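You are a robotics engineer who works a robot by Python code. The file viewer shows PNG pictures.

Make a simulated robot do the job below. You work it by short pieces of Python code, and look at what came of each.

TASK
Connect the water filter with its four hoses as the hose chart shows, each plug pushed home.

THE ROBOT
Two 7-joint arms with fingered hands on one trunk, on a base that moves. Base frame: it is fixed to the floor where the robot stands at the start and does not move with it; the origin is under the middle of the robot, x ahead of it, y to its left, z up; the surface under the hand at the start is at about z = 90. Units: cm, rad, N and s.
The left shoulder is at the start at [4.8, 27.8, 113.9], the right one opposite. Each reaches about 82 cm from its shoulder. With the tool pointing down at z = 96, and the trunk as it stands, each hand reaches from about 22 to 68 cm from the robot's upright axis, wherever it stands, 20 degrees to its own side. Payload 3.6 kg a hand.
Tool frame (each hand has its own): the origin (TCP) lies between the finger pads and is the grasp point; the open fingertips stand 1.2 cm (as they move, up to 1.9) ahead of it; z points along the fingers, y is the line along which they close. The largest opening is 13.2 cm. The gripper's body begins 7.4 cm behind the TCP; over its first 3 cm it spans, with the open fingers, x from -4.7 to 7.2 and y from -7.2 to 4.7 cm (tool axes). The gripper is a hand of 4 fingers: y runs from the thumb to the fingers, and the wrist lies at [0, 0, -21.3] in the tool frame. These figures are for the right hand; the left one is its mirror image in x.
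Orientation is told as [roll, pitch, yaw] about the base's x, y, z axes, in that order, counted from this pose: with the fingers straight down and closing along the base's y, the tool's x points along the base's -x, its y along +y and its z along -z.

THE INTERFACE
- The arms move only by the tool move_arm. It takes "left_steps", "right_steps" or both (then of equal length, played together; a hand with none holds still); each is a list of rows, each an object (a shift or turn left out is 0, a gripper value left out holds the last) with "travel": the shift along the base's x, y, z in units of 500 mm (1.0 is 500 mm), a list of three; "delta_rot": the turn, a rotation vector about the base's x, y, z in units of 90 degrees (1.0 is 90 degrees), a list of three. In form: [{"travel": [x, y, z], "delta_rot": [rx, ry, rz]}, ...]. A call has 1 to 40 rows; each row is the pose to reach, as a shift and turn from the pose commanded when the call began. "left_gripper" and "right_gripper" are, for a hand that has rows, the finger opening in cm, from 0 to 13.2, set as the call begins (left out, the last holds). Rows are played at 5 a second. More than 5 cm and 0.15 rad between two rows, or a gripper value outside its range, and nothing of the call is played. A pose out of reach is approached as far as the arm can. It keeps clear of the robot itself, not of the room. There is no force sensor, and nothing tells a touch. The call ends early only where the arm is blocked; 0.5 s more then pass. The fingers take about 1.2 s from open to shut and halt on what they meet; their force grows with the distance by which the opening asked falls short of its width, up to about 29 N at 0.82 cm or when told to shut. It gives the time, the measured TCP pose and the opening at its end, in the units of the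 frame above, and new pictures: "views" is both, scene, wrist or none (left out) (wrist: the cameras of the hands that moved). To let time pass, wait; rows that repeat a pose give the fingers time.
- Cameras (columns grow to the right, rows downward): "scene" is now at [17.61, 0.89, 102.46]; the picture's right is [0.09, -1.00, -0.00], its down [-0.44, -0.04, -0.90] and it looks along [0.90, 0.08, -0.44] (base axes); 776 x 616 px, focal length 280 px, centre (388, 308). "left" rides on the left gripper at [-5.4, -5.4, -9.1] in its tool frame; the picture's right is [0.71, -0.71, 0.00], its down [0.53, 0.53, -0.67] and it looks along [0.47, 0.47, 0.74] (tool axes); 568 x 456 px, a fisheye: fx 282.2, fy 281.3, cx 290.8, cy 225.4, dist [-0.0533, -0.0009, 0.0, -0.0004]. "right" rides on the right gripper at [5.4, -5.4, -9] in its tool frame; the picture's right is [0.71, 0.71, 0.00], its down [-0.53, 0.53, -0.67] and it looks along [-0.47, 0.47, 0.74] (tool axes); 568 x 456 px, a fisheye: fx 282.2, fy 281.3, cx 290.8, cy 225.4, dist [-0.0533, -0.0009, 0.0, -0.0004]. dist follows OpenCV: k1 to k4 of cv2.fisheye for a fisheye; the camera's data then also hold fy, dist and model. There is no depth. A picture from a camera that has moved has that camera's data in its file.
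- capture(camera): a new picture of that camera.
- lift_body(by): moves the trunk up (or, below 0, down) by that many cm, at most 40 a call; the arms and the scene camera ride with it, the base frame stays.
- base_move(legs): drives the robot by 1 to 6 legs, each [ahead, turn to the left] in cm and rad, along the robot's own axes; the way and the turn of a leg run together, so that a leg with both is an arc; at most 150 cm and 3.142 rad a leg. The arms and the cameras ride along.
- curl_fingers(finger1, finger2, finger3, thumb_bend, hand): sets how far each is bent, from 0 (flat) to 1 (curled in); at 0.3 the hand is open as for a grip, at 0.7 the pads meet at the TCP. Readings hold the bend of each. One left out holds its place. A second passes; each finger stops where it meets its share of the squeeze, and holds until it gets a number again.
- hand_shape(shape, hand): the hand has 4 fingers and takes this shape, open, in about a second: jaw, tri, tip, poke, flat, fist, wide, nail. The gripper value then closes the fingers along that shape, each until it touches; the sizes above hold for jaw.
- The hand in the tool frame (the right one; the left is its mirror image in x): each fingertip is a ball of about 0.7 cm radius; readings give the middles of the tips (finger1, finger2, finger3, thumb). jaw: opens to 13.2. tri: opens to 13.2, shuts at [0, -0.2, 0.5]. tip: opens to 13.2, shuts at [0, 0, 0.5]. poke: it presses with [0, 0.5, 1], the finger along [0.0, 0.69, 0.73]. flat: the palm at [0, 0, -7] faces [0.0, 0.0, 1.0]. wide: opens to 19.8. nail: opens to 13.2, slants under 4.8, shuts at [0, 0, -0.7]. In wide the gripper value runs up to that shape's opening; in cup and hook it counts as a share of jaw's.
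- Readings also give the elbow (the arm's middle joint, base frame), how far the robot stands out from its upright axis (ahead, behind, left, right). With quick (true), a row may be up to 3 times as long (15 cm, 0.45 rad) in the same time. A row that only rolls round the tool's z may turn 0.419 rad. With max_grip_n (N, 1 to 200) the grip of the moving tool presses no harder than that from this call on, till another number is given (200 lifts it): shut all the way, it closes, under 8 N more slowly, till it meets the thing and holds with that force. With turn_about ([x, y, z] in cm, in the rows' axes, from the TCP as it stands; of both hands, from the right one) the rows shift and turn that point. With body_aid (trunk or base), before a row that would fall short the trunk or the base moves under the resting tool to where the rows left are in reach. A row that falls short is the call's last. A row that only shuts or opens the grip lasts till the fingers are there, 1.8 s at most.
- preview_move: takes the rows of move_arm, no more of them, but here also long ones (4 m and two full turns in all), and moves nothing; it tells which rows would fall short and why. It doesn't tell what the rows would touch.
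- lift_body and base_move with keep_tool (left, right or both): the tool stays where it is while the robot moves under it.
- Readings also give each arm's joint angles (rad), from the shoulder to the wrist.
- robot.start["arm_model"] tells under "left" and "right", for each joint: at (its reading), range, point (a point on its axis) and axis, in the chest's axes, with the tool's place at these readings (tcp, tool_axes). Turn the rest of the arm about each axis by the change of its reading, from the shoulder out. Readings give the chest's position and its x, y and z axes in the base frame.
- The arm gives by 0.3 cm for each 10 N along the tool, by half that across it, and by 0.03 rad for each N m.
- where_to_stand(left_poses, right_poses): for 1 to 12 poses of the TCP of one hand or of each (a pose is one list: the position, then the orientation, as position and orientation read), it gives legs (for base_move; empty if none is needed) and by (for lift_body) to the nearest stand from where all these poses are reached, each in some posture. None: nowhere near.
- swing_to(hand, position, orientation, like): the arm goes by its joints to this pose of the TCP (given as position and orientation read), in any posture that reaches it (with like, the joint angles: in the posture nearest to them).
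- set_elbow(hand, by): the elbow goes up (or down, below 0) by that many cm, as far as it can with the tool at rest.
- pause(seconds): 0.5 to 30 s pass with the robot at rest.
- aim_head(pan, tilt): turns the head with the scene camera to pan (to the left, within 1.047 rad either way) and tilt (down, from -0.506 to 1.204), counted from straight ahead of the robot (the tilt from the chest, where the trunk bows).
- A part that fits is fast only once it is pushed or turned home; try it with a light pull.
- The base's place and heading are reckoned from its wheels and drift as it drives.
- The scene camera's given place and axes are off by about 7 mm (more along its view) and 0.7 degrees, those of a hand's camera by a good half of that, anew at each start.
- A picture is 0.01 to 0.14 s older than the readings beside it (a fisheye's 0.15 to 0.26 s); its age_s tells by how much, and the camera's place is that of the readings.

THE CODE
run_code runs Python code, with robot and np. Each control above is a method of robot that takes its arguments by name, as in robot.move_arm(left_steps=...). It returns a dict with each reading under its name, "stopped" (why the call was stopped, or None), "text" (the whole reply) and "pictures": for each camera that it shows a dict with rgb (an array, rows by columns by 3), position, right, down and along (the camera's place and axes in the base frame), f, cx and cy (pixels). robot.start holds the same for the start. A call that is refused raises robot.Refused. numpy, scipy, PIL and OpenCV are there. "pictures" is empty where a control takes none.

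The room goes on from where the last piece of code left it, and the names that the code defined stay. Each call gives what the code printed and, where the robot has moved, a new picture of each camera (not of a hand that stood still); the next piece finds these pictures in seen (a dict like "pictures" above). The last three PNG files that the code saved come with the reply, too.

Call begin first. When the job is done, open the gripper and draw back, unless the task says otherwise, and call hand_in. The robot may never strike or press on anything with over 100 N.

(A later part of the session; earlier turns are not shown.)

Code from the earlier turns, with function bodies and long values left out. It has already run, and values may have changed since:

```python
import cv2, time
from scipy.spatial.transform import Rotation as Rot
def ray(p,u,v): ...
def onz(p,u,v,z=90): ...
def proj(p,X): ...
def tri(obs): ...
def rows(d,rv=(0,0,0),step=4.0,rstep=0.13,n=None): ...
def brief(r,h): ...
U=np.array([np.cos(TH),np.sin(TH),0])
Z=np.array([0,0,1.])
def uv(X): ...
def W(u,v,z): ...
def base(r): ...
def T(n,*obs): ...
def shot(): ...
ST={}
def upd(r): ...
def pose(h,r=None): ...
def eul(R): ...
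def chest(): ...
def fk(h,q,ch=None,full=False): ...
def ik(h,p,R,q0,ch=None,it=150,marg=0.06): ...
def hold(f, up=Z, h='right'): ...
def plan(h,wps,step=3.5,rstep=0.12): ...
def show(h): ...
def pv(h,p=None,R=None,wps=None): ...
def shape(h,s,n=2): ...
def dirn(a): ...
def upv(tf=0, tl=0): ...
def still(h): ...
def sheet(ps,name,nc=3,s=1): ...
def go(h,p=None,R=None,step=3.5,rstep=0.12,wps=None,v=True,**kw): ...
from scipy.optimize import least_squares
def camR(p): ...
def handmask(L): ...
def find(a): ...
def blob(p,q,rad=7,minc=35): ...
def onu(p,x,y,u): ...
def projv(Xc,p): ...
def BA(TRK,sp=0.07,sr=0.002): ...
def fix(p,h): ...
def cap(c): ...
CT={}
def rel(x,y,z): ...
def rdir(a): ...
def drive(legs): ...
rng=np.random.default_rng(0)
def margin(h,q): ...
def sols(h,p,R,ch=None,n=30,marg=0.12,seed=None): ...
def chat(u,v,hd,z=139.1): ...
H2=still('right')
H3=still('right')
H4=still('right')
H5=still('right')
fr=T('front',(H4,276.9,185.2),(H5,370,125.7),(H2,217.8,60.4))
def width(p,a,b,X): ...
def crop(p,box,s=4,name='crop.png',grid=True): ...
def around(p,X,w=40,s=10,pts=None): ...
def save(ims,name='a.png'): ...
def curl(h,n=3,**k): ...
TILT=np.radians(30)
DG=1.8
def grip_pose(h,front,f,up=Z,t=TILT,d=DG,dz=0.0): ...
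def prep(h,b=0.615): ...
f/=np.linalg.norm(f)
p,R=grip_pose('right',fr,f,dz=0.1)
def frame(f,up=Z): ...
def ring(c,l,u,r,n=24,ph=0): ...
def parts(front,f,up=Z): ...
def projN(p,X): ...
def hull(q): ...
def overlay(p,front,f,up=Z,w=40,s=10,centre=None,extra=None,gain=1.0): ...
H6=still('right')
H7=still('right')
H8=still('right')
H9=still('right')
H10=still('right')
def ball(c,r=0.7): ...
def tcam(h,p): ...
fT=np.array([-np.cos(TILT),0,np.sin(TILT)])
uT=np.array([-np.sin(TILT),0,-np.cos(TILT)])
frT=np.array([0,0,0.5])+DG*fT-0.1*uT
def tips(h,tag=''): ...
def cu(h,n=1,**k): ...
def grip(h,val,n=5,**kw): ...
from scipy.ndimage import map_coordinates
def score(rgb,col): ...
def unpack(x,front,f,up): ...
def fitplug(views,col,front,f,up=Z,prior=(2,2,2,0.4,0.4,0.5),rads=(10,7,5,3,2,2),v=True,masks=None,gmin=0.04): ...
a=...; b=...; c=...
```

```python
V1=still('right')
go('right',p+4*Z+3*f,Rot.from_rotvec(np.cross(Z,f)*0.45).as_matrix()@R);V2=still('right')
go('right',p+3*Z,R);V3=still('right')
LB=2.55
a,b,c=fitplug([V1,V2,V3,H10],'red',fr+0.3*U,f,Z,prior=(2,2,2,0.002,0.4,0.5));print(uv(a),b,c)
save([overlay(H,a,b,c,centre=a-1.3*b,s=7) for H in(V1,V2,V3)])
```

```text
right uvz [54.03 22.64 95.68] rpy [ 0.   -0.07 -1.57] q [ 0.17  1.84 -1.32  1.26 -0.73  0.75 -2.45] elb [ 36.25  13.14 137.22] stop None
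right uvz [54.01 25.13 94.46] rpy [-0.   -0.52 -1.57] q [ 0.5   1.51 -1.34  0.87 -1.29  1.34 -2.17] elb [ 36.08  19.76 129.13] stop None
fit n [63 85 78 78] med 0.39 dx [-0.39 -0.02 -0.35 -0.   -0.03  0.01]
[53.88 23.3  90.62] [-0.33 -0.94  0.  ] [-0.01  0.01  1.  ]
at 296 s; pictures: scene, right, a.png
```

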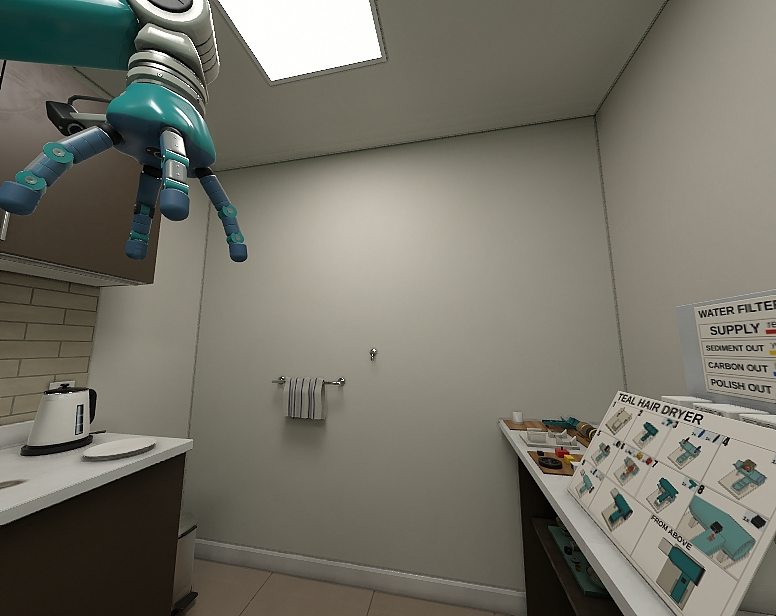

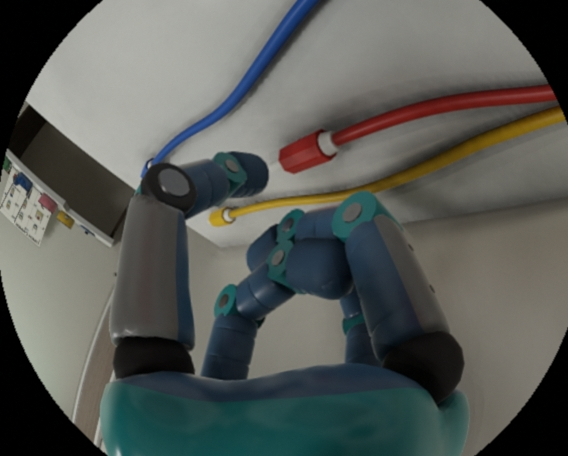

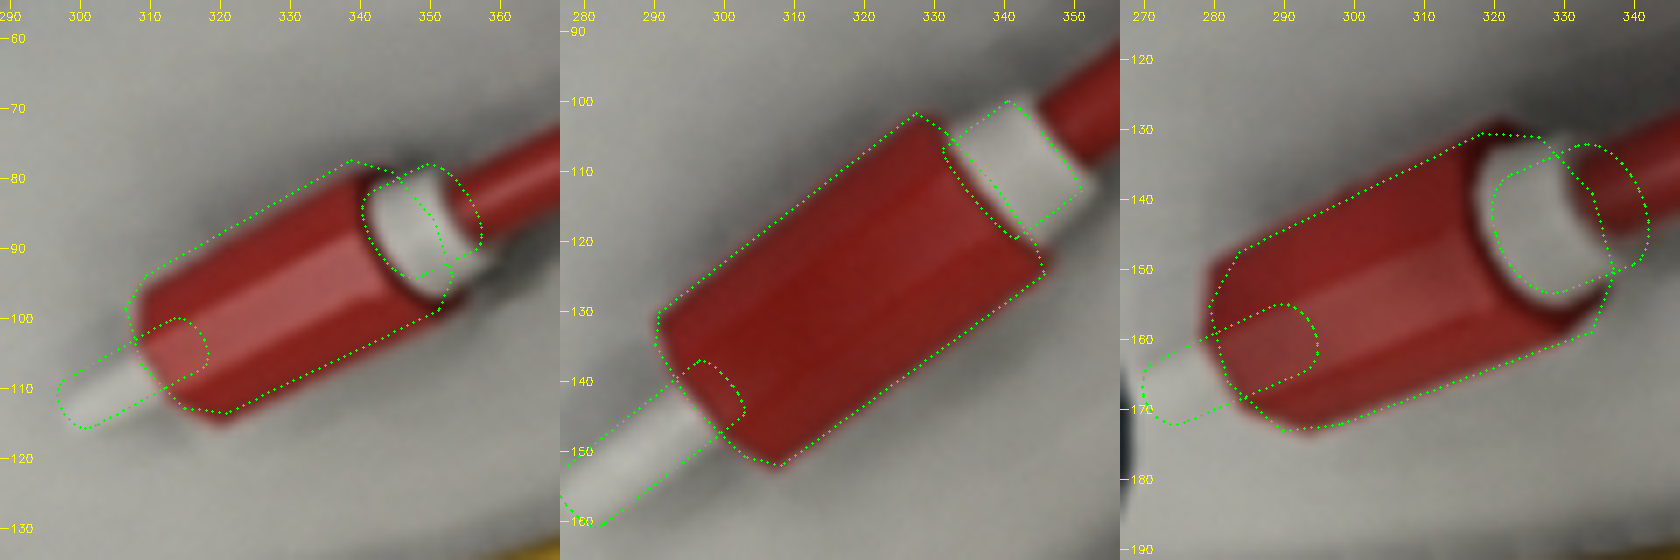

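```python
LB=2.6
a,b,c=fitplug([V2,V3,H10,H9],'red',W(53.9,23.3,90.8),f,Rot.from_rotvec(f*0.3).apply(Z),prior=(2,2,0.002,0.002,0.4,0.5));print(uv(a),b,c)
p,R=grip_pose('right',a,b,dz=0.15)
go('right',p+0.8*Z,R,step=1.2);upd(robot.pause(seconds=1));show('right')
go('right',p,R,step=0.4);print(uv(p))
G=[still('right')];tips('right')
for bb in(0.64,0.66,0.68):
    cu('right',1,finger2=bb,thumb_bend=bb);G.append(cap('right'))
save([overlay(g,a,b,c,w=45,s=5,gain=1.4) for g in G])
```

```text
fit n [83 85 81 60] med 0.44 dx [-0.05  0.15 -0.    0.   -0.03 -0.01]
[53.78 23.43 90.79] [-0.33 -0.94 -0.01] [-0.28  0.09  0.96]
right uvz [53.81 25.47 92.34] rpy [ 0.   -0.52 -1.59] q [ 0.49  1.44 -1.34  0.79 -1.29  1.33 -2.17] elb [ 35.74  20.72 126.93] stop None
right uvz [53.74 25.65 92.27] rpy [ 0.   -0.52 -1.59] q [ 0.49  1.44 -1.34  0.79 -1.29  1.33 -2.17] elb [ 35.42  20.48 127.  ] stop None
right uvz [53.94 25.52 91.49] rpy [ 0.   -0.51 -1.59] q [ 0.48  1.42 -1.34  0.76 -1.28  1.31 -2.18] elb [ 35.32  20.51 126.04] stop None
[53.82 25.48 91.39]
 bend [0.87, 0.61, 1.0, 0.62] f2 [-0.04  2.24  0.5 ] th [-0.04 -2.01  0.53] dist 4.25 f1 [-1.04 -0.02 -2.01] f3 [ 1.65  0.07 -4.11] open 1.86
{'finger2': 0.64, 'thumb_bend': 0.64} bend [0.87, 0.64, 1.0, 0.65] f2 [-0.01  1.7   0.41] th [-0.03 -1.49  0.53] dist 3.19 f1 [-1.04 -0.02 -2.01] f3 [ 1.65  0.07 -4.11] open 1.58
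{'finger2': 0.66, 'thumb_bend': 0.66} bend [0.87, 0.65, 1.0, 0.7] f2 [-0.07  1.5   0.66] th [ 0.04 -1.15  0.07] dist 2.72 f1 [-1.04 -0.02 -2.01] f3 [ 1.65  0.07 -4.11] open 1.05
{'finger2': 0.68, 'thumb_bend': 0.68} bend [0.88, 0.62, 1.0, 0.65] f2 [0.01 1.6  0.99] th [ 0.02 -0.78 -0.51] dist 2.81 f1 [-1.04 -0.02 -2.01] f3 [ 1.65  0.07 -4.11] open 0.56
at 303 s; pictures: scene, right, a.png
```

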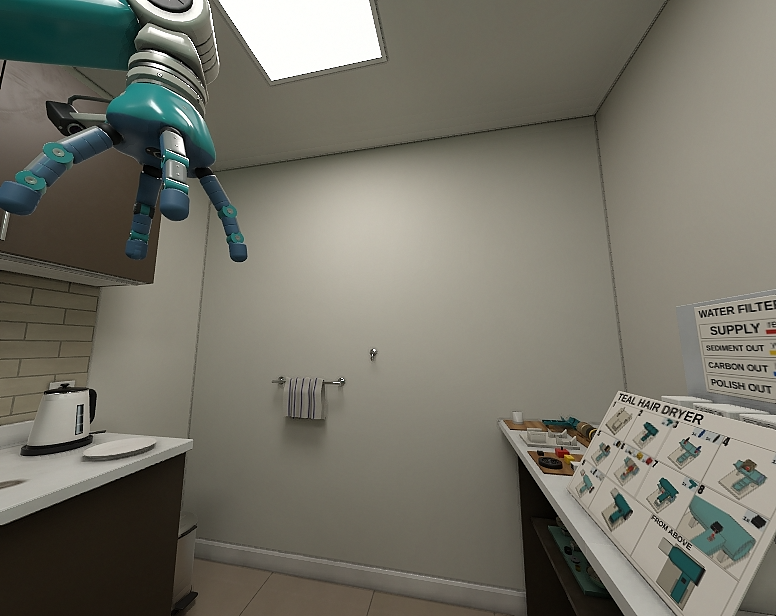

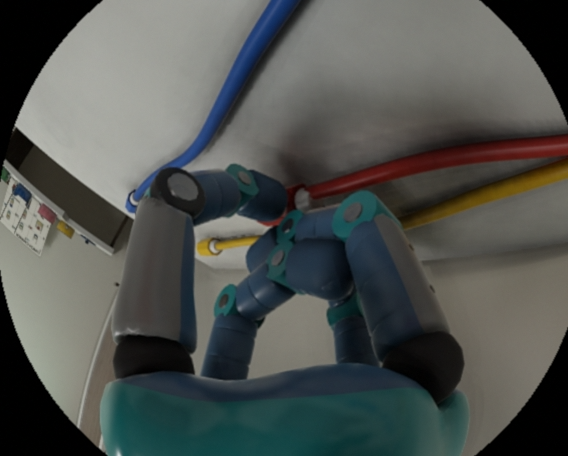

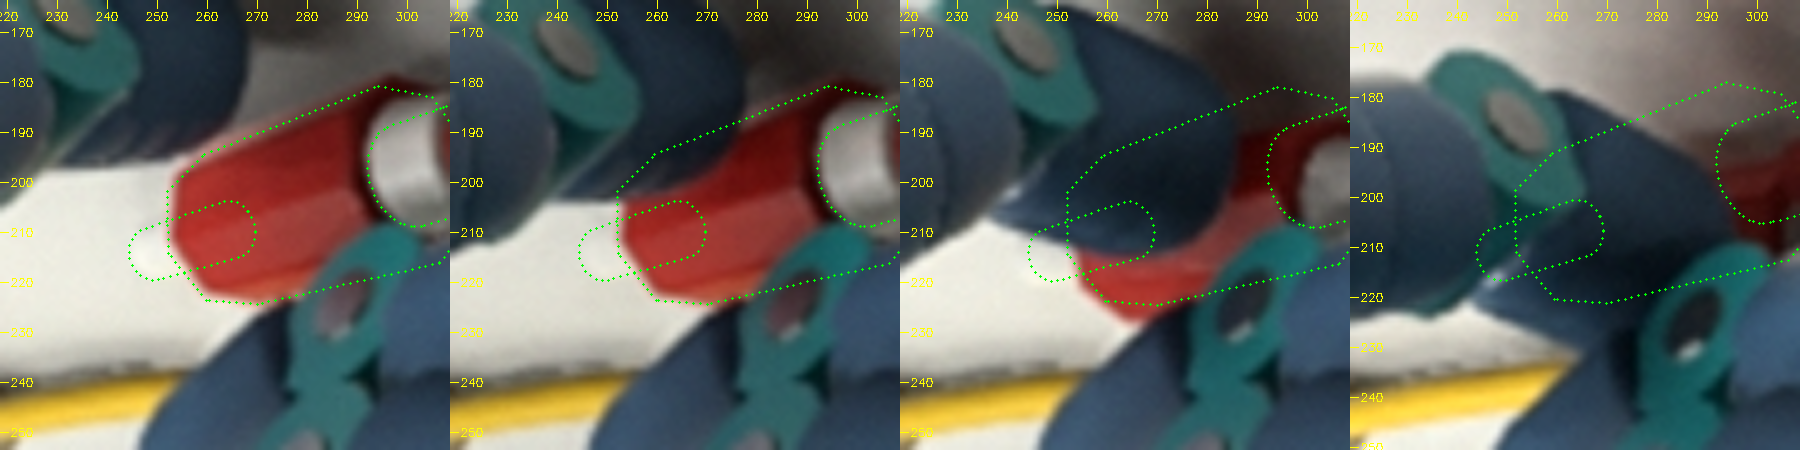

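```python
cu('right',1,finger2=0.62,thumb_bend=0.62)
cu('right',1,finger2=0.6,thumb_bend=0.6)
go('right',p+4*Z,R,step=1.0);V1=still('right')
Rv=hold(b)
go('right',p+6*Z,Rv)
shape('right','tip',3);grip('right',2.6,8)
V2=still('right')
go('right',p+3*Z,Rv);V3=still('right')
a,b,c=fitplug([V1,V2,V3],'red',W(53.9,23.3,90.75),f,Rot.from_rotvec(f*0.3).apply(Z),prior=(2,2,0.002,0.002,0.4,0.5));print(uv(a),b,c)
save([overlay(H,a,b,c,centre=a-1.3*b,s=7) for H in(V1,V2,V3)])
```

```text
{'finger2': 0.62, 'thumb_bend': 0.62} bend [0.88, 0.61, 1.0, 0.63] f2 [0.   2.06 0.5 ] th [ 0.08 -1.52 -0.05] dist 3.62 f1 [-1.04 -0.02 -2.01] f3 [ 1.65  0.07 -4.11] open 1.26
{'finger2': 0.6, 'thumb_bend': 0.6} bend [0.88, 0.6, 1.0, 0.61] f2 [0.   2.31 0.58] th [ 0.   -1.9   0.09] dist 4.24 f1 [-1.04 -0.02 -2.01] f3 [ 1.65  0.07 -4.11] open 1.58
right uvz [53.66 25.57 95.6 ] rpy [ 0.   -0.51 -1.6 ] q [ 0.5   1.54 -1.33  0.91 -1.28  1.35 -2.13] elb [ 35.91  19.59 129.93] stop None
right uvz [53.9  25.55 97.28] rpy [-0.   -0.01 -1.59] q [ 0.17  1.85 -1.26  1.26 -0.7   0.76 -2.43] elb [ 36.32  13.41 137.95] stop None
grip 2.6 bend [0.11, 0.62, 0.06, 0.62] f2 [0.08 2.03 0.48] th [-0.05 -2.01  0.5 ] dist 4.04 f1 [ 9.02  0.01 -0.35] f3 [-9.59  0.03 -1.02] open 2.53
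right uvz [53.73 25.33 94.3 ] rpy [ 0.    0.   -1.59] q [ 0.15  1.78 -1.26  1.23 -0.71  0.72 -2.44] elb [ 36.41  13.79 136.12] stop None
fit n [76 50 57] med 0.28 dx [-0.37 -0.    0.   -0.   -0.04 -0.03]
[53.5  23.18 90.74] [-0.34 -0.94 -0.01] [-0.26  0.08  0.96]
at 318 s; pictures: scene, right, a.png
```

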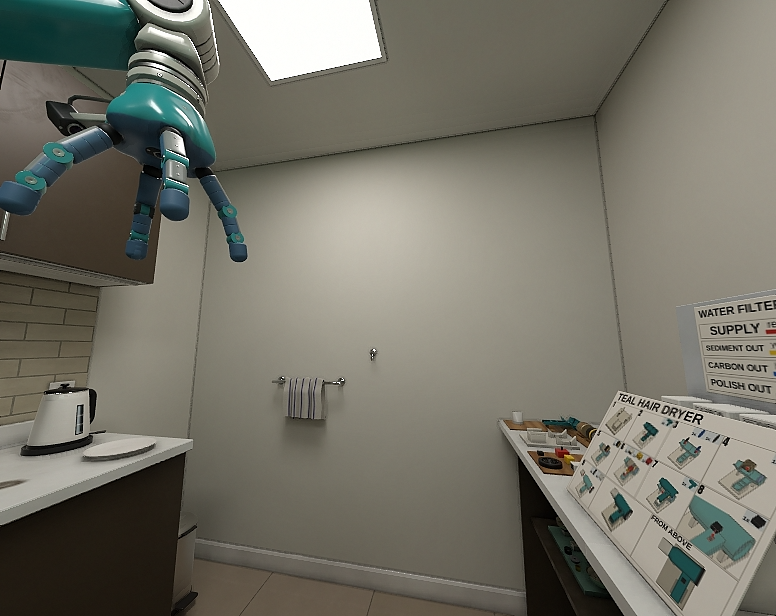

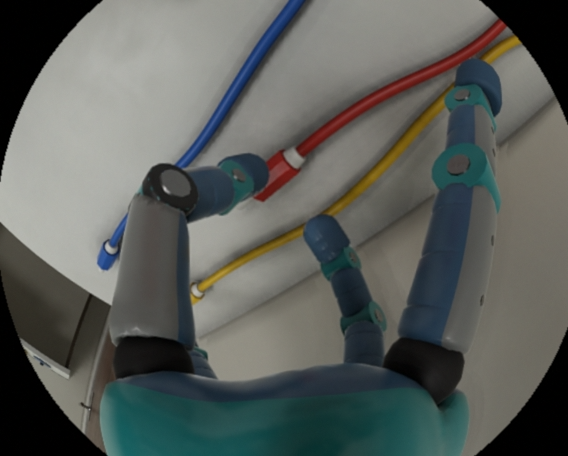

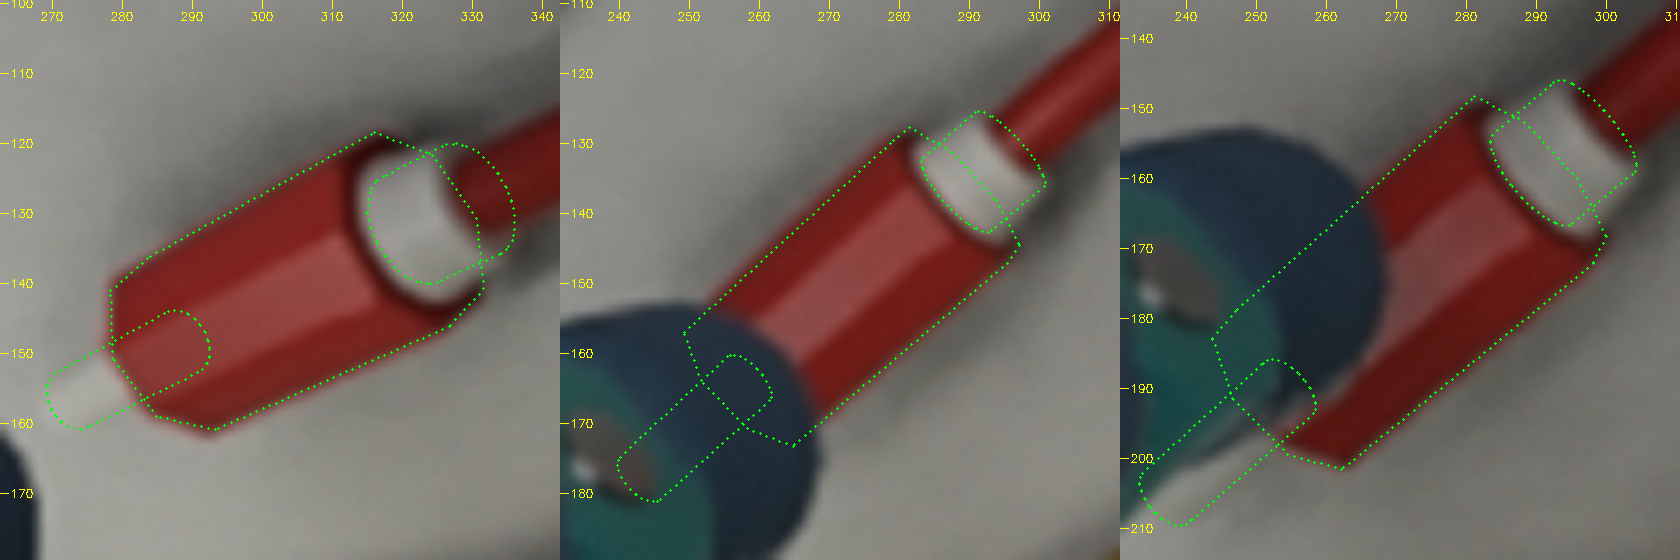

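```python
b[2]=0
p,R=grip_pose('right',a,b,t=0,d=1.5,dz=0.05)
go('right',p+0.8*Z,R,step=1.2);upd(robot.pause(seconds=1));show('right')
go('right',p,R,step=0.4);print(uv(p))
G=[still('right')];tips('right')
grip('right',0,10,max_grip_n=5);G.append(cap('right'))
grip('right',0,5,max_grip_n=5)
go('right',p+2*Z,R,step=0.7);tips('right');G.append(still('right'))
save([overlay(g,a,b,c,w=60,s=5,gain=1.4) for g in G])
```

```text
right uvz [53.56 24.87 92.08] rpy [ 0.   0.  -1.6] q [ 0.14  1.74 -1.27  1.2  -0.71  0.68 -2.44] elb [ 36.93  13.66 134.41] stop None
right uvz [53.59 24.85 92.05] rpy [ 0.   0.  -1.6] q [ 0.14  1.74 -1.27  1.2  -0.71  0.68 -2.44] elb [ 36.93  13.66 134.41] stop None
right uvz [53.59 24.66 91.37] rpy [ 0.    0.   -1.61] q [ 0.13  1.72 -1.27  1.19 -0.71  0.68 -2.44] elb [ 36.65  13.64 133.74] stop None
[53.55 24.68 91.29]
 bend [0.11, 0.62, 0.06, 0.62] f2 [0.08 2.03 0.48] th [-0.05 -2.01  0.5 ] dist 4.04 f1 [ 9.02  0.01 -0.35] f3 [-9.59  0.03 -1.02] open 2.53
grip 0.0 bend [0.19, 0.66, 0.23, 0.68] f2 [0.   1.33 0.62] th [-0.04 -1.15  0.52] dist 2.48 f1 [ 8.33 -0.02  0.06] f3 [-7.95  0.    0.27] open 0.94
grip 0.0 bend [0.19, 0.66, 0.23, 0.68] f2 [0.   1.33 0.62] th [-0.04 -1.15  0.52] dist 2.48 f1 [ 8.33 -0.02  0.06] f3 [-7.95  0.    0.27] open 0.94
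right uvz [53.64 24.78 93.3 ] rpy [-0.  -0.  -1.6] q [ 0.13  1.77 -1.26  1.22 -0.7   0.7  -2.44] elb [ 36.78  13.76 135.63] stop None
 bend [0.19, 0.66, 0.23, 0.68] f2 [0.   1.33 0.62] th [-0.04 -1.15  0.52] dist 2.48 f1 [ 8.33 -0.02  0.06] f3 [-7.95  0.    0.27] open 0.94
at 327 s; pictures: scene, right, a.png
```

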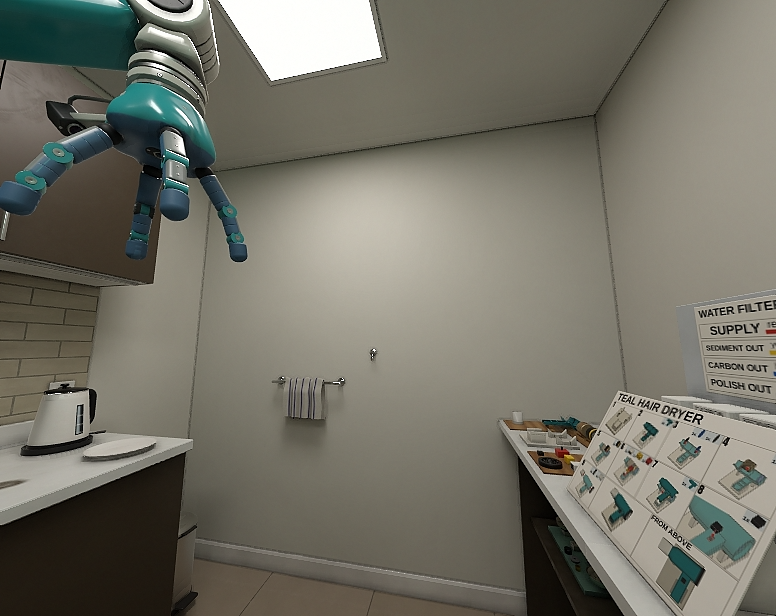

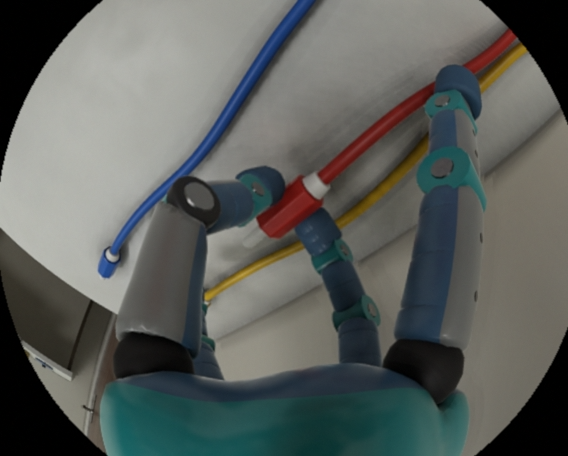

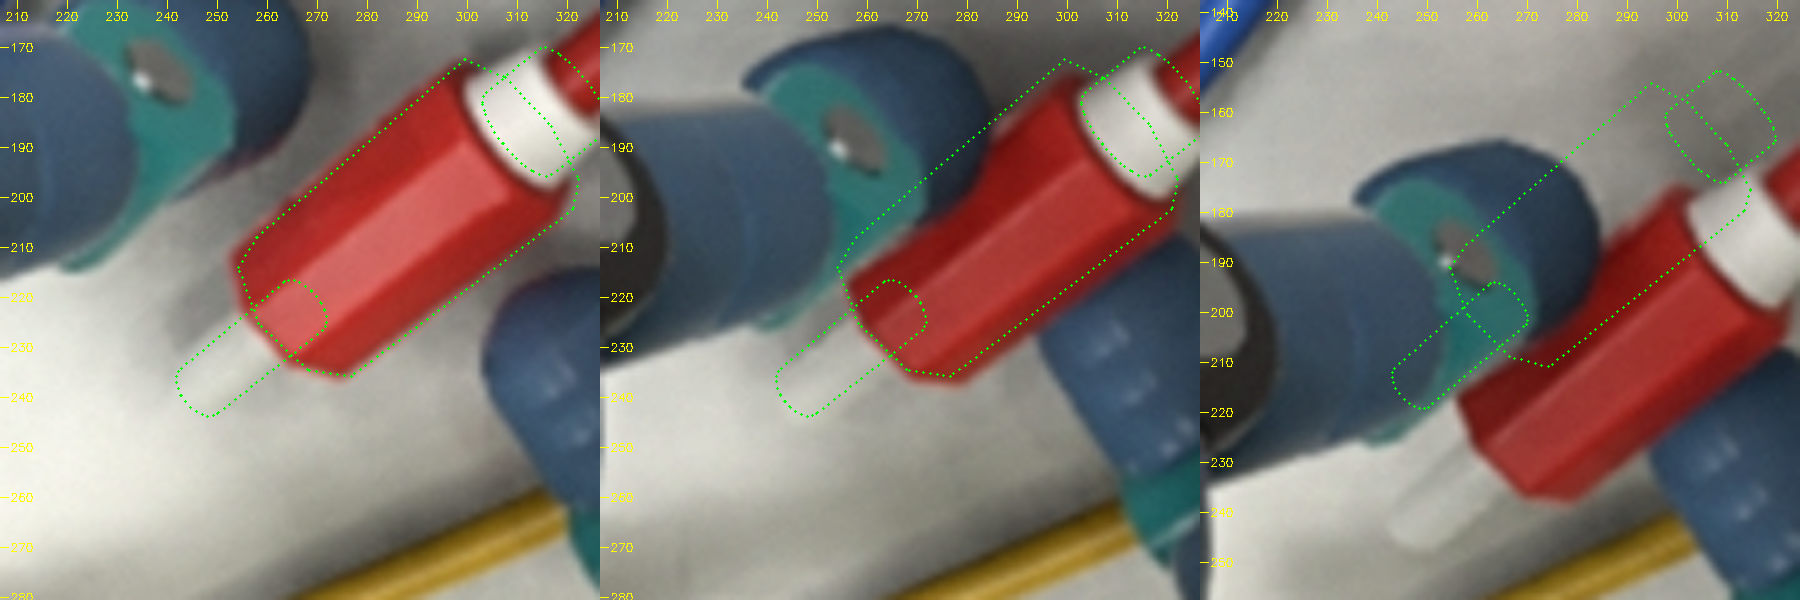

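```python
G=[]
for F in(8,12,16,22):
    grip('right',0,8,max_grip_n=F);G.append(cap('right'))
    t=np.array(ST['right_fingertips'])
    if abs(t[1,2]-t[3,2])>0.6: break
save([crop(g,(225,155,335,265),4,None) for g in G])
```

```text
grip 0.0 bend [0.17, 0.66, 0.27, 0.68] f2 [-0.03  1.28  0.5 ] th [-0.04 -1.15  0.52] dist 2.43 f1 [ 8.52 -0.05  0.03] f3 [-7.62  0.02  0.42] open 0.95
grip 0.0 bend [0.17, 0.66, 0.27, 0.68] f2 [-0.03  1.28  0.5 ] th [-0.04 -1.15  0.52] dist 2.43 f1 [ 8.52 -0.05  0.03] f3 [-7.62  0.02  0.42] open 0.91
grip 0.0 bend [0.17, 0.67, 0.27, 0.68] f2 [-0.02  1.15  0.43] th [-0.04 -1.15  0.52] dist 2.30 f1 [ 8.52 -0.05  0.03] f3 [-7.62  0.02  0.42] open 0.9
grip 0.0 bend [0.17, 0.67, 0.27, 0.67] f2 [-0.07  1.22  0.45] th [ 0.05 -0.97  0.5 ] dist 2.19 f1 [ 8.52 -0.05  0.03] f3 [-7.62  0.02  0.42] open 1.0
at 334 s; pictures: scene, a.png
```

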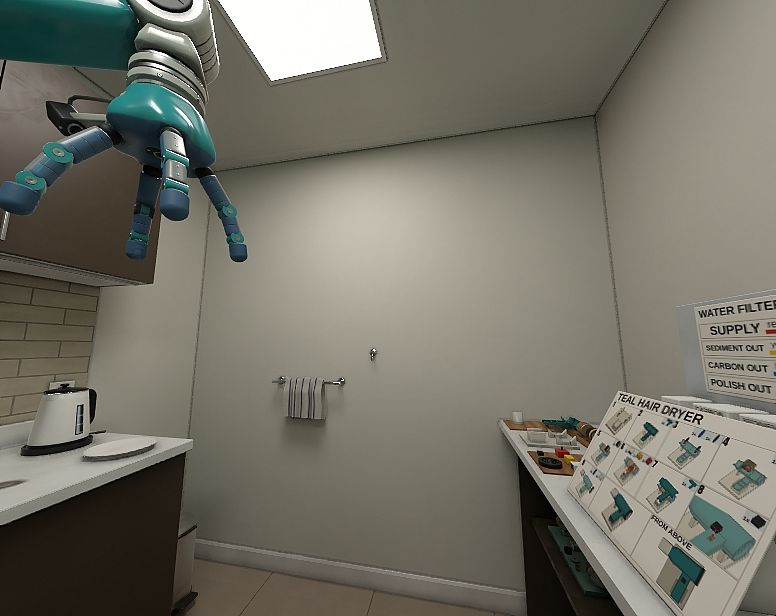

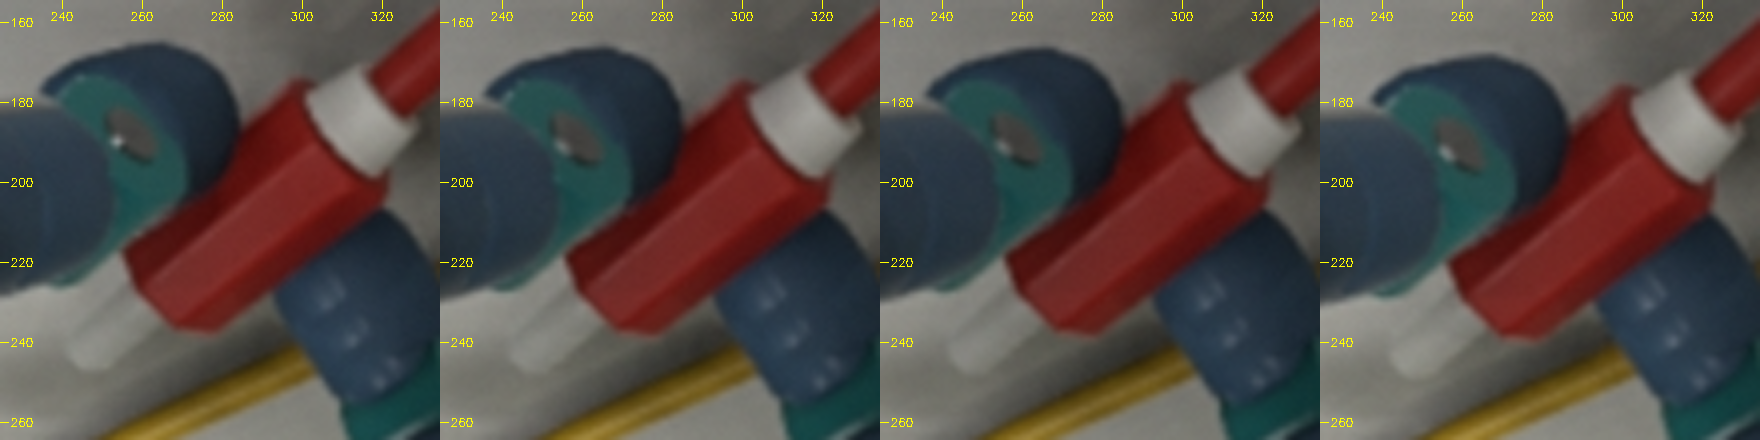

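```python
G=[cap('right')]
for i in range(3):
    cu('right',1,finger3=1.0);G.append(cap('right'))
upd(robot.pause(seconds=3));tips('right');G.append(cap('right'))
save([crop(g,(225,155,335,265),3,None) for g in G])
```

```text
{'finger3': 1.0} bend [0.17, 0.67, 0.51, 0.67] f2 [-0.07  1.22  0.45] th [ 0.05 -0.97  0.5 ] dist 2.19 f1 [ 8.52 -0.05  0.03] f3 [-3.56  0.    1.09] open 7.04
{'finger3': 1.0} bend [0.17, 0.61, 0.62, 0.68] f2 [0.   1.88 0.87] th [ 0.01 -0.38  0.14] dist 2.37 f1 [ 8.52 -0.05  0.03] f3 [-1.84  0.    0.77] open 6.98
{'finger3': 1.0} bend [0.17, 0.6, 0.63, 0.68] f2 [-0.05  2.    0.93] th [ 0.03 -0.2   0.07] dist 2.36 f1 [ 8.52 -0.05  0.03] f3 [-1.74 -0.03  0.68] open 6.98
 bend [0.17, 0.6, 0.63, 0.68] f2 [-0.05  2.    0.93] th [ 0.03 -0.2   0.07] dist 2.36 f1 [ 8.52 -0.05  0.03] f3 [-1.74 -0.03  0.68] open 6.98
at 340 s; pictures: scene, right, a.png
```

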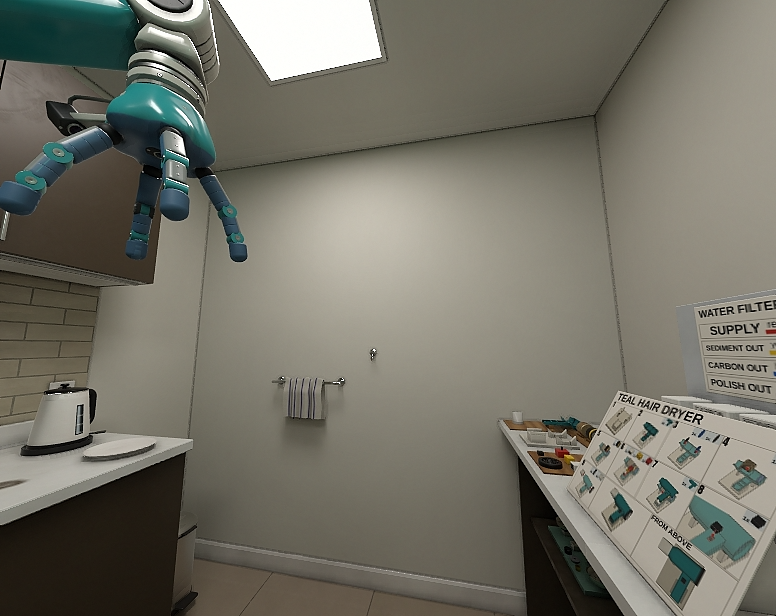

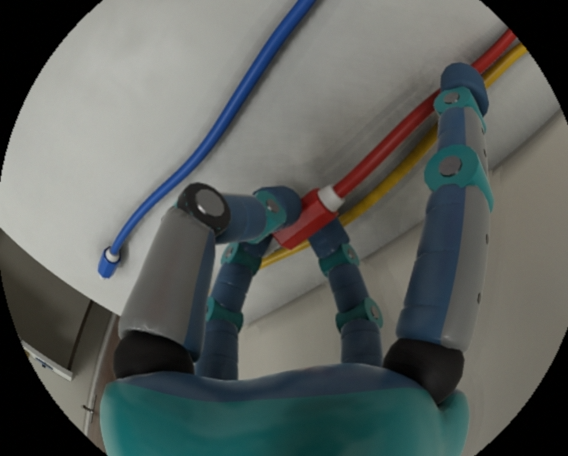

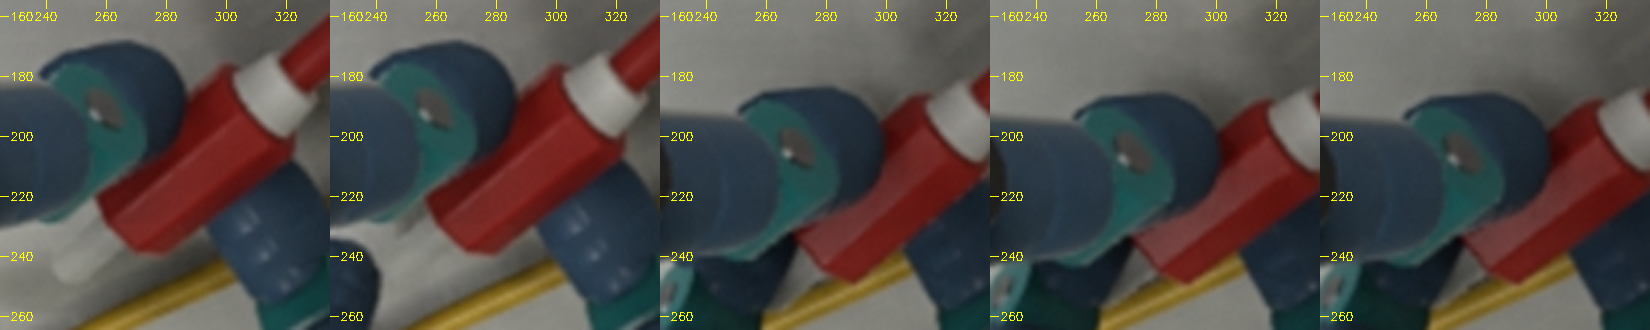

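```python
cu('right',2,finger3=0.1)
print(ST['right_shape'])
go('right',p+0.15*Z,R,step=0.7)
cu('right',1,finger2=0.6,thumb_bend=0.6)
go('right',p+6*Z,R,step=1.5)
shape('right','tip',2)
go('right',wps=[(W(48,24,103),hold(dirn(4.6))),(W(46,22,106),hold(dirn(3.0))),(W(46,22,108),hold(dirn(1.5)))],rstep=0.14)
upd(robot.lift_body(by=7))
go('right',wps=[(W(43,34,126),hold(dirn(1.5))),(W(30,46,136),hold(dirn(1.5))),(W(10,50,142),hold(dirn(1.5)))])
go('left',rel(38,28,144),hold(rdir(-0.5),h='left'))
```

```text
{'finger3': 0.1} bend [0.17, 0.6, 0.14, 0.68] f2 [-0.04  2.01  0.79] th [ 0.03 -0.2   0.07] dist 2.33 f1 [ 8.52 -0.05  0.03] f3 [-8.76  0.01 -0.29] open 6.98
fingers
right uvz [53.47 24.46 91.59] rpy [ 0.  -0.  -1.6] q [ 0.13  1.73 -1.26  1.2  -0.72  0.67 -2.44] elb [ 36.67  13.79 134.11] stop None
{'finger2': 0.6, 'thumb_bend': 0.6} bend [0.17, 0.61, 0.1, 0.61] f2 [-0.04  2.01  0.79] th [-0.08 -1.66  0.14] dist 3.73 f1 [ 8.52 -0.05  0.03] f3 [-9.33  0.   -0.67] open 7.11
right uvz [53.49 24.56 97.25] rpy [ 0.    0.   -1.61] q [ 0.12  1.88 -1.24  1.31 -0.67  0.72 -2.44] elb [ 36.03  13.25 138.69] stop None
right uvz [ 46.14  22.16 108.12] rpy [0.   0.01 1.5 ] q [-0.45  2.43 -1.01  1.79  0.09  0.58  0.27] elb [ 28.37  18.73 151.99] stop None
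right uvz [ 10.    50.27 142.33] rpy [-0.   -0.01  1.5 ] q [-0.62  2.53  0.93  1.58 -0.79  1.57  2.19] elb [ 23.02  24.16 161.59] stop None
left uvz [-50.11  48.74 143.92] rpy [ 0.    0.   -2.08] q [ 1.79  1.29 -1.07  1.81 -1.06  1.94  2.11] elb [-71.83  33.34 153.77] stop None
at 360 s; pictures: scene, right, left
```

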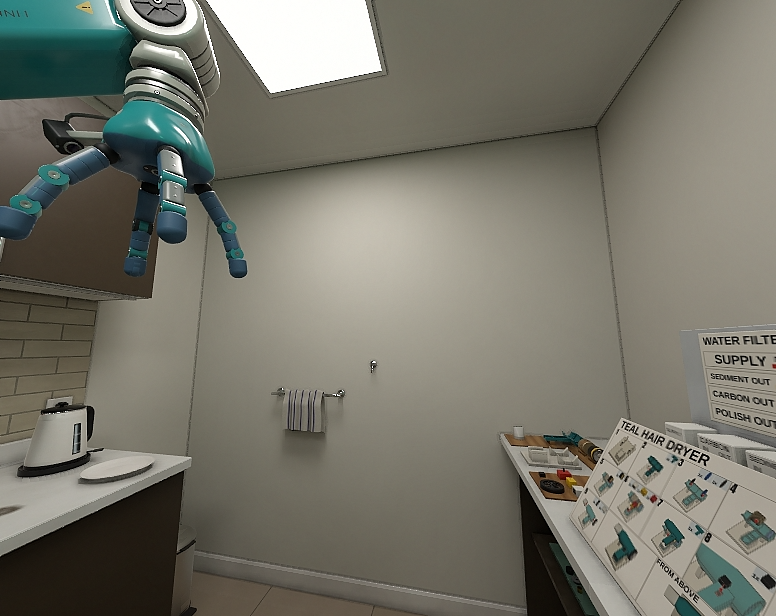

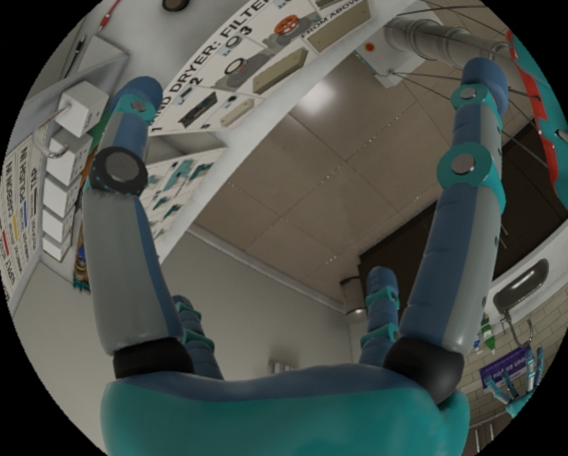

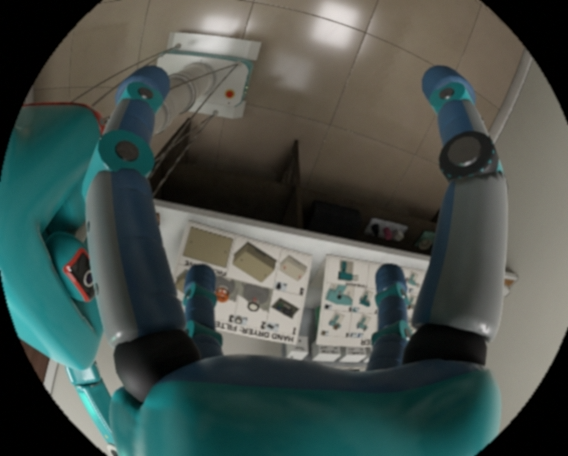

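```python
TILT=np.radians(36);DG=1.7
for h,pv_,bv in(('right',100,110),('left',120,110)):
  for bu,z in((-23,139),(-30,139),(-23,132)):
    ch=chat(bu,bv,0,z);p_,R_=grip_pose(h,W(34,pv_,110),U,t=TILT,d=DG)
    S=sols(h,p_,R_,ch,40)
    print(h,bu,z,len(S))
    S=[q for q in S if fk(h,q,ch,True)[2][3][2]>128]
    for sg in(1,-1):
      for q in sorted([q for q in S if q[5]*sg>0],key=lambda q:-margin(h,q))[:2]:print('   ',q,round(margin(h,q),2),uv(fk(h,q,ch,True)[2][3]))
```

```text
right -23 139 16
    [ 2.02  0.29 -2.44  1.66 -2.14  0.54 -2.46] 0.12 [  9.79  88.1  152.17]
    [ 1.66  0.56 -1.92  1.67 -2.23  0.95 -2.88] 0.12 [ 11.71  77.7  144.37]
    [ 1.41  0.61 -1.6   1.68  0.79 -1.16  0.05] 0.84 [ 11.04  74.28 137.91]
    [ 1.26  0.6  -1.41  1.68  0.71 -1.27 -0.07] 0.74 [ 10.15  73.33 133.94]
right -30 139 20
    [ 1.1   0.43 -1.05  1.33 -2.55  1.28  2.67] 0.32 [  2.14  76.81 128.21]
    [ 1.12  0.44 -1.09  1.33 -2.52  1.26  2.69] 0.31 [  2.4   76.67 128.91]
    [ 1.37  0.51 -1.5   1.34  0.86 -1.06 -0.21] 0.92 [  4.36  76.78 136.01]
    [ 1.35  0.51 -1.47  1.34  0.85 -1.08 -0.23] 0.91 [  4.26  76.67 135.55]
right -23 132 13
    [ 1.92  0.59 -2.05  1.75 -2.02  0.85 -2.88] 0.12 [ 10.05  79.18 145.39]
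    [ 1.92  0.59 -2.05  1.75 -2.02  0.85 -2.88] 0.12 [ 10.05  79.18 145.39]
    [ 1.62  0.68 -1.67  1.75  0.98 -1.14  0.06] 0.76 [ 10.94  74.36 138.  ]
    [ 1.66  0.67 -1.72  1.75  1.   -1.11  0.09] 0.76 [ 10.91  74.81 139.05]
left -23 139 16
    [ 1.7   0.54 -1.98  1.67 -2.22  0.91 -2.84] 0.16 [ 11.7  141.46 145.44]
    [ 1.66  0.56 -1.93  1.67 -2.23  0.95 -2.88] 0.13 [ 11.71 142.18 144.51]
    [ 1.52  0.6  -1.75  1.68  0.85 -1.07  0.15] 0.81 [ 11.5  144.4  140.99]
    [ 2.01  0.29 -2.44  1.66  1.   -0.54  0.68] 0.13 [  9.81 131.97 152.14]
left -30 139 10
    [ 1.39  0.52 -1.54  1.34  0.88 -1.04 -0.19] 0.92 [  4.48 143.04 136.67]
    [ 1.64  0.47 -1.94  1.34  1.09 -0.81 -0.  ] 0.63 [  5.09 139.85 142.99]
left -23 132 19
    [ 1.94  0.58 -2.08  1.75 -2.02  0.83 -2.87] 0.13 [  9.94 140.42 145.79]
    [ 1.92  0.59 -2.05  1.75 -2.02  0.85 -2.88] 0.12 [ 10.05 140.85 145.36]
    [ 1.46  0.68 -1.46  1.75  0.9  -1.28 -0.04] 0.73 [ 10.83 146.95 133.67]
    [ 1.34  0.65 -1.31  1.75  0.83 -1.38 -0.13] 0.63 [ 10.47 147.39 130.18]
at 360 s; pictures: none, as the robot has not moved
```

```python
def lean(f,t=None,h='right',roll=0):
    t=TILT if t is None else t;f=np.array(f,float);up=Rot.from_rotvec(f*roll).apply(Z)
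    return hold(f,np.cos(t)*up-np.sin(t)*f,h)
def swing(h,p,R,like):
    q,e=ik(h,p,R,like);print('aim',q,round(e,4),round(margin(h,q),2))
    r=upd(robot.swing_to(hand=h,position=list(map(float,p)),orientation=list(map(float,eul(R))),like=list(map(float,q))));show(h);return r
swing('left',rel(46,26,140),lean(rdir(0),h='left'),[1.9,1.0,-1.5,1.9,1.2,-1.3,0])
swing('right',rel(46,-26,140),lean(rdir(0)),[1.9,1.0,-1.5,1.9,1.2,-1.3,0])
```

```text
aim [ 1.95  1.41 -1.44  2.16  1.53 -1.33 -0.36] 0.0001 0.36
left uvz [-47.96  56.71 139.93] rpy [-0.01  0.63 -1.59] q [ 1.91  1.4  -1.4   2.16  1.52 -1.36 -0.36] elb [-73.35  30.73 154.96] stop None
aim [ 1.94  1.41 -1.44  2.16  1.52 -1.33 -0.37] 0.0001 0.36
right uvz [  3.99  56.07 140.02] rpy [-0.   -0.63  1.56] q [ 1.89  1.41 -1.36  2.15  1.52 -1.37 -0.37] elb [ 28.63  29.07 154.57] stop None
at 370 s; pictures: scene, right, left
```

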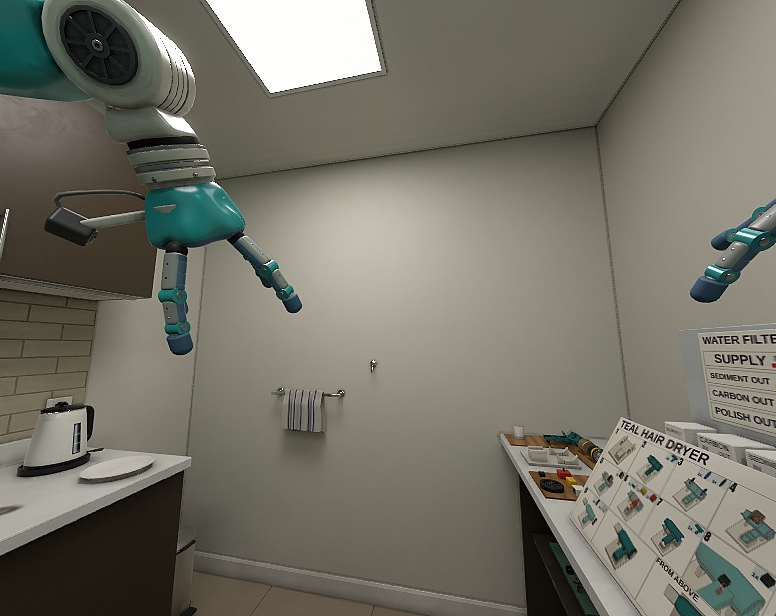

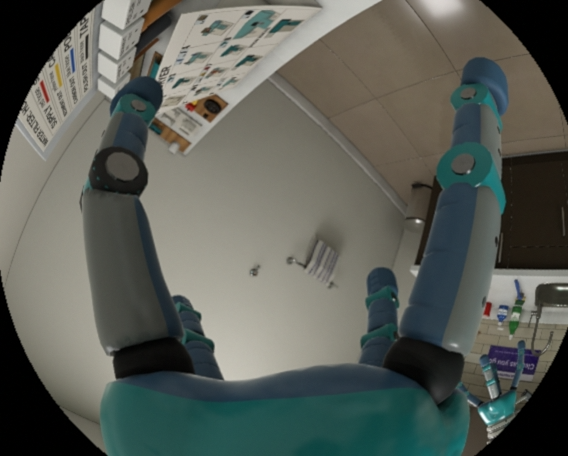

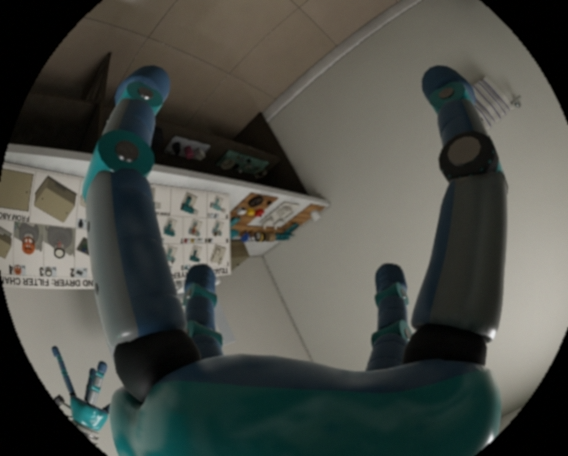

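```python
upd(robot.aim_head(pan=0,tilt=0.6))
drive([[20,0.15],[43,0],[20,-0.12]])
r=drive([[0,-base(ST)[2]-0.03]])
S3=r['pictures']['scene']
```

```text
base None [-30.81  93.24   1.58]
base None [-30.63  99.66   0.  ]
at 382 s; pictures: scene, right, left
```

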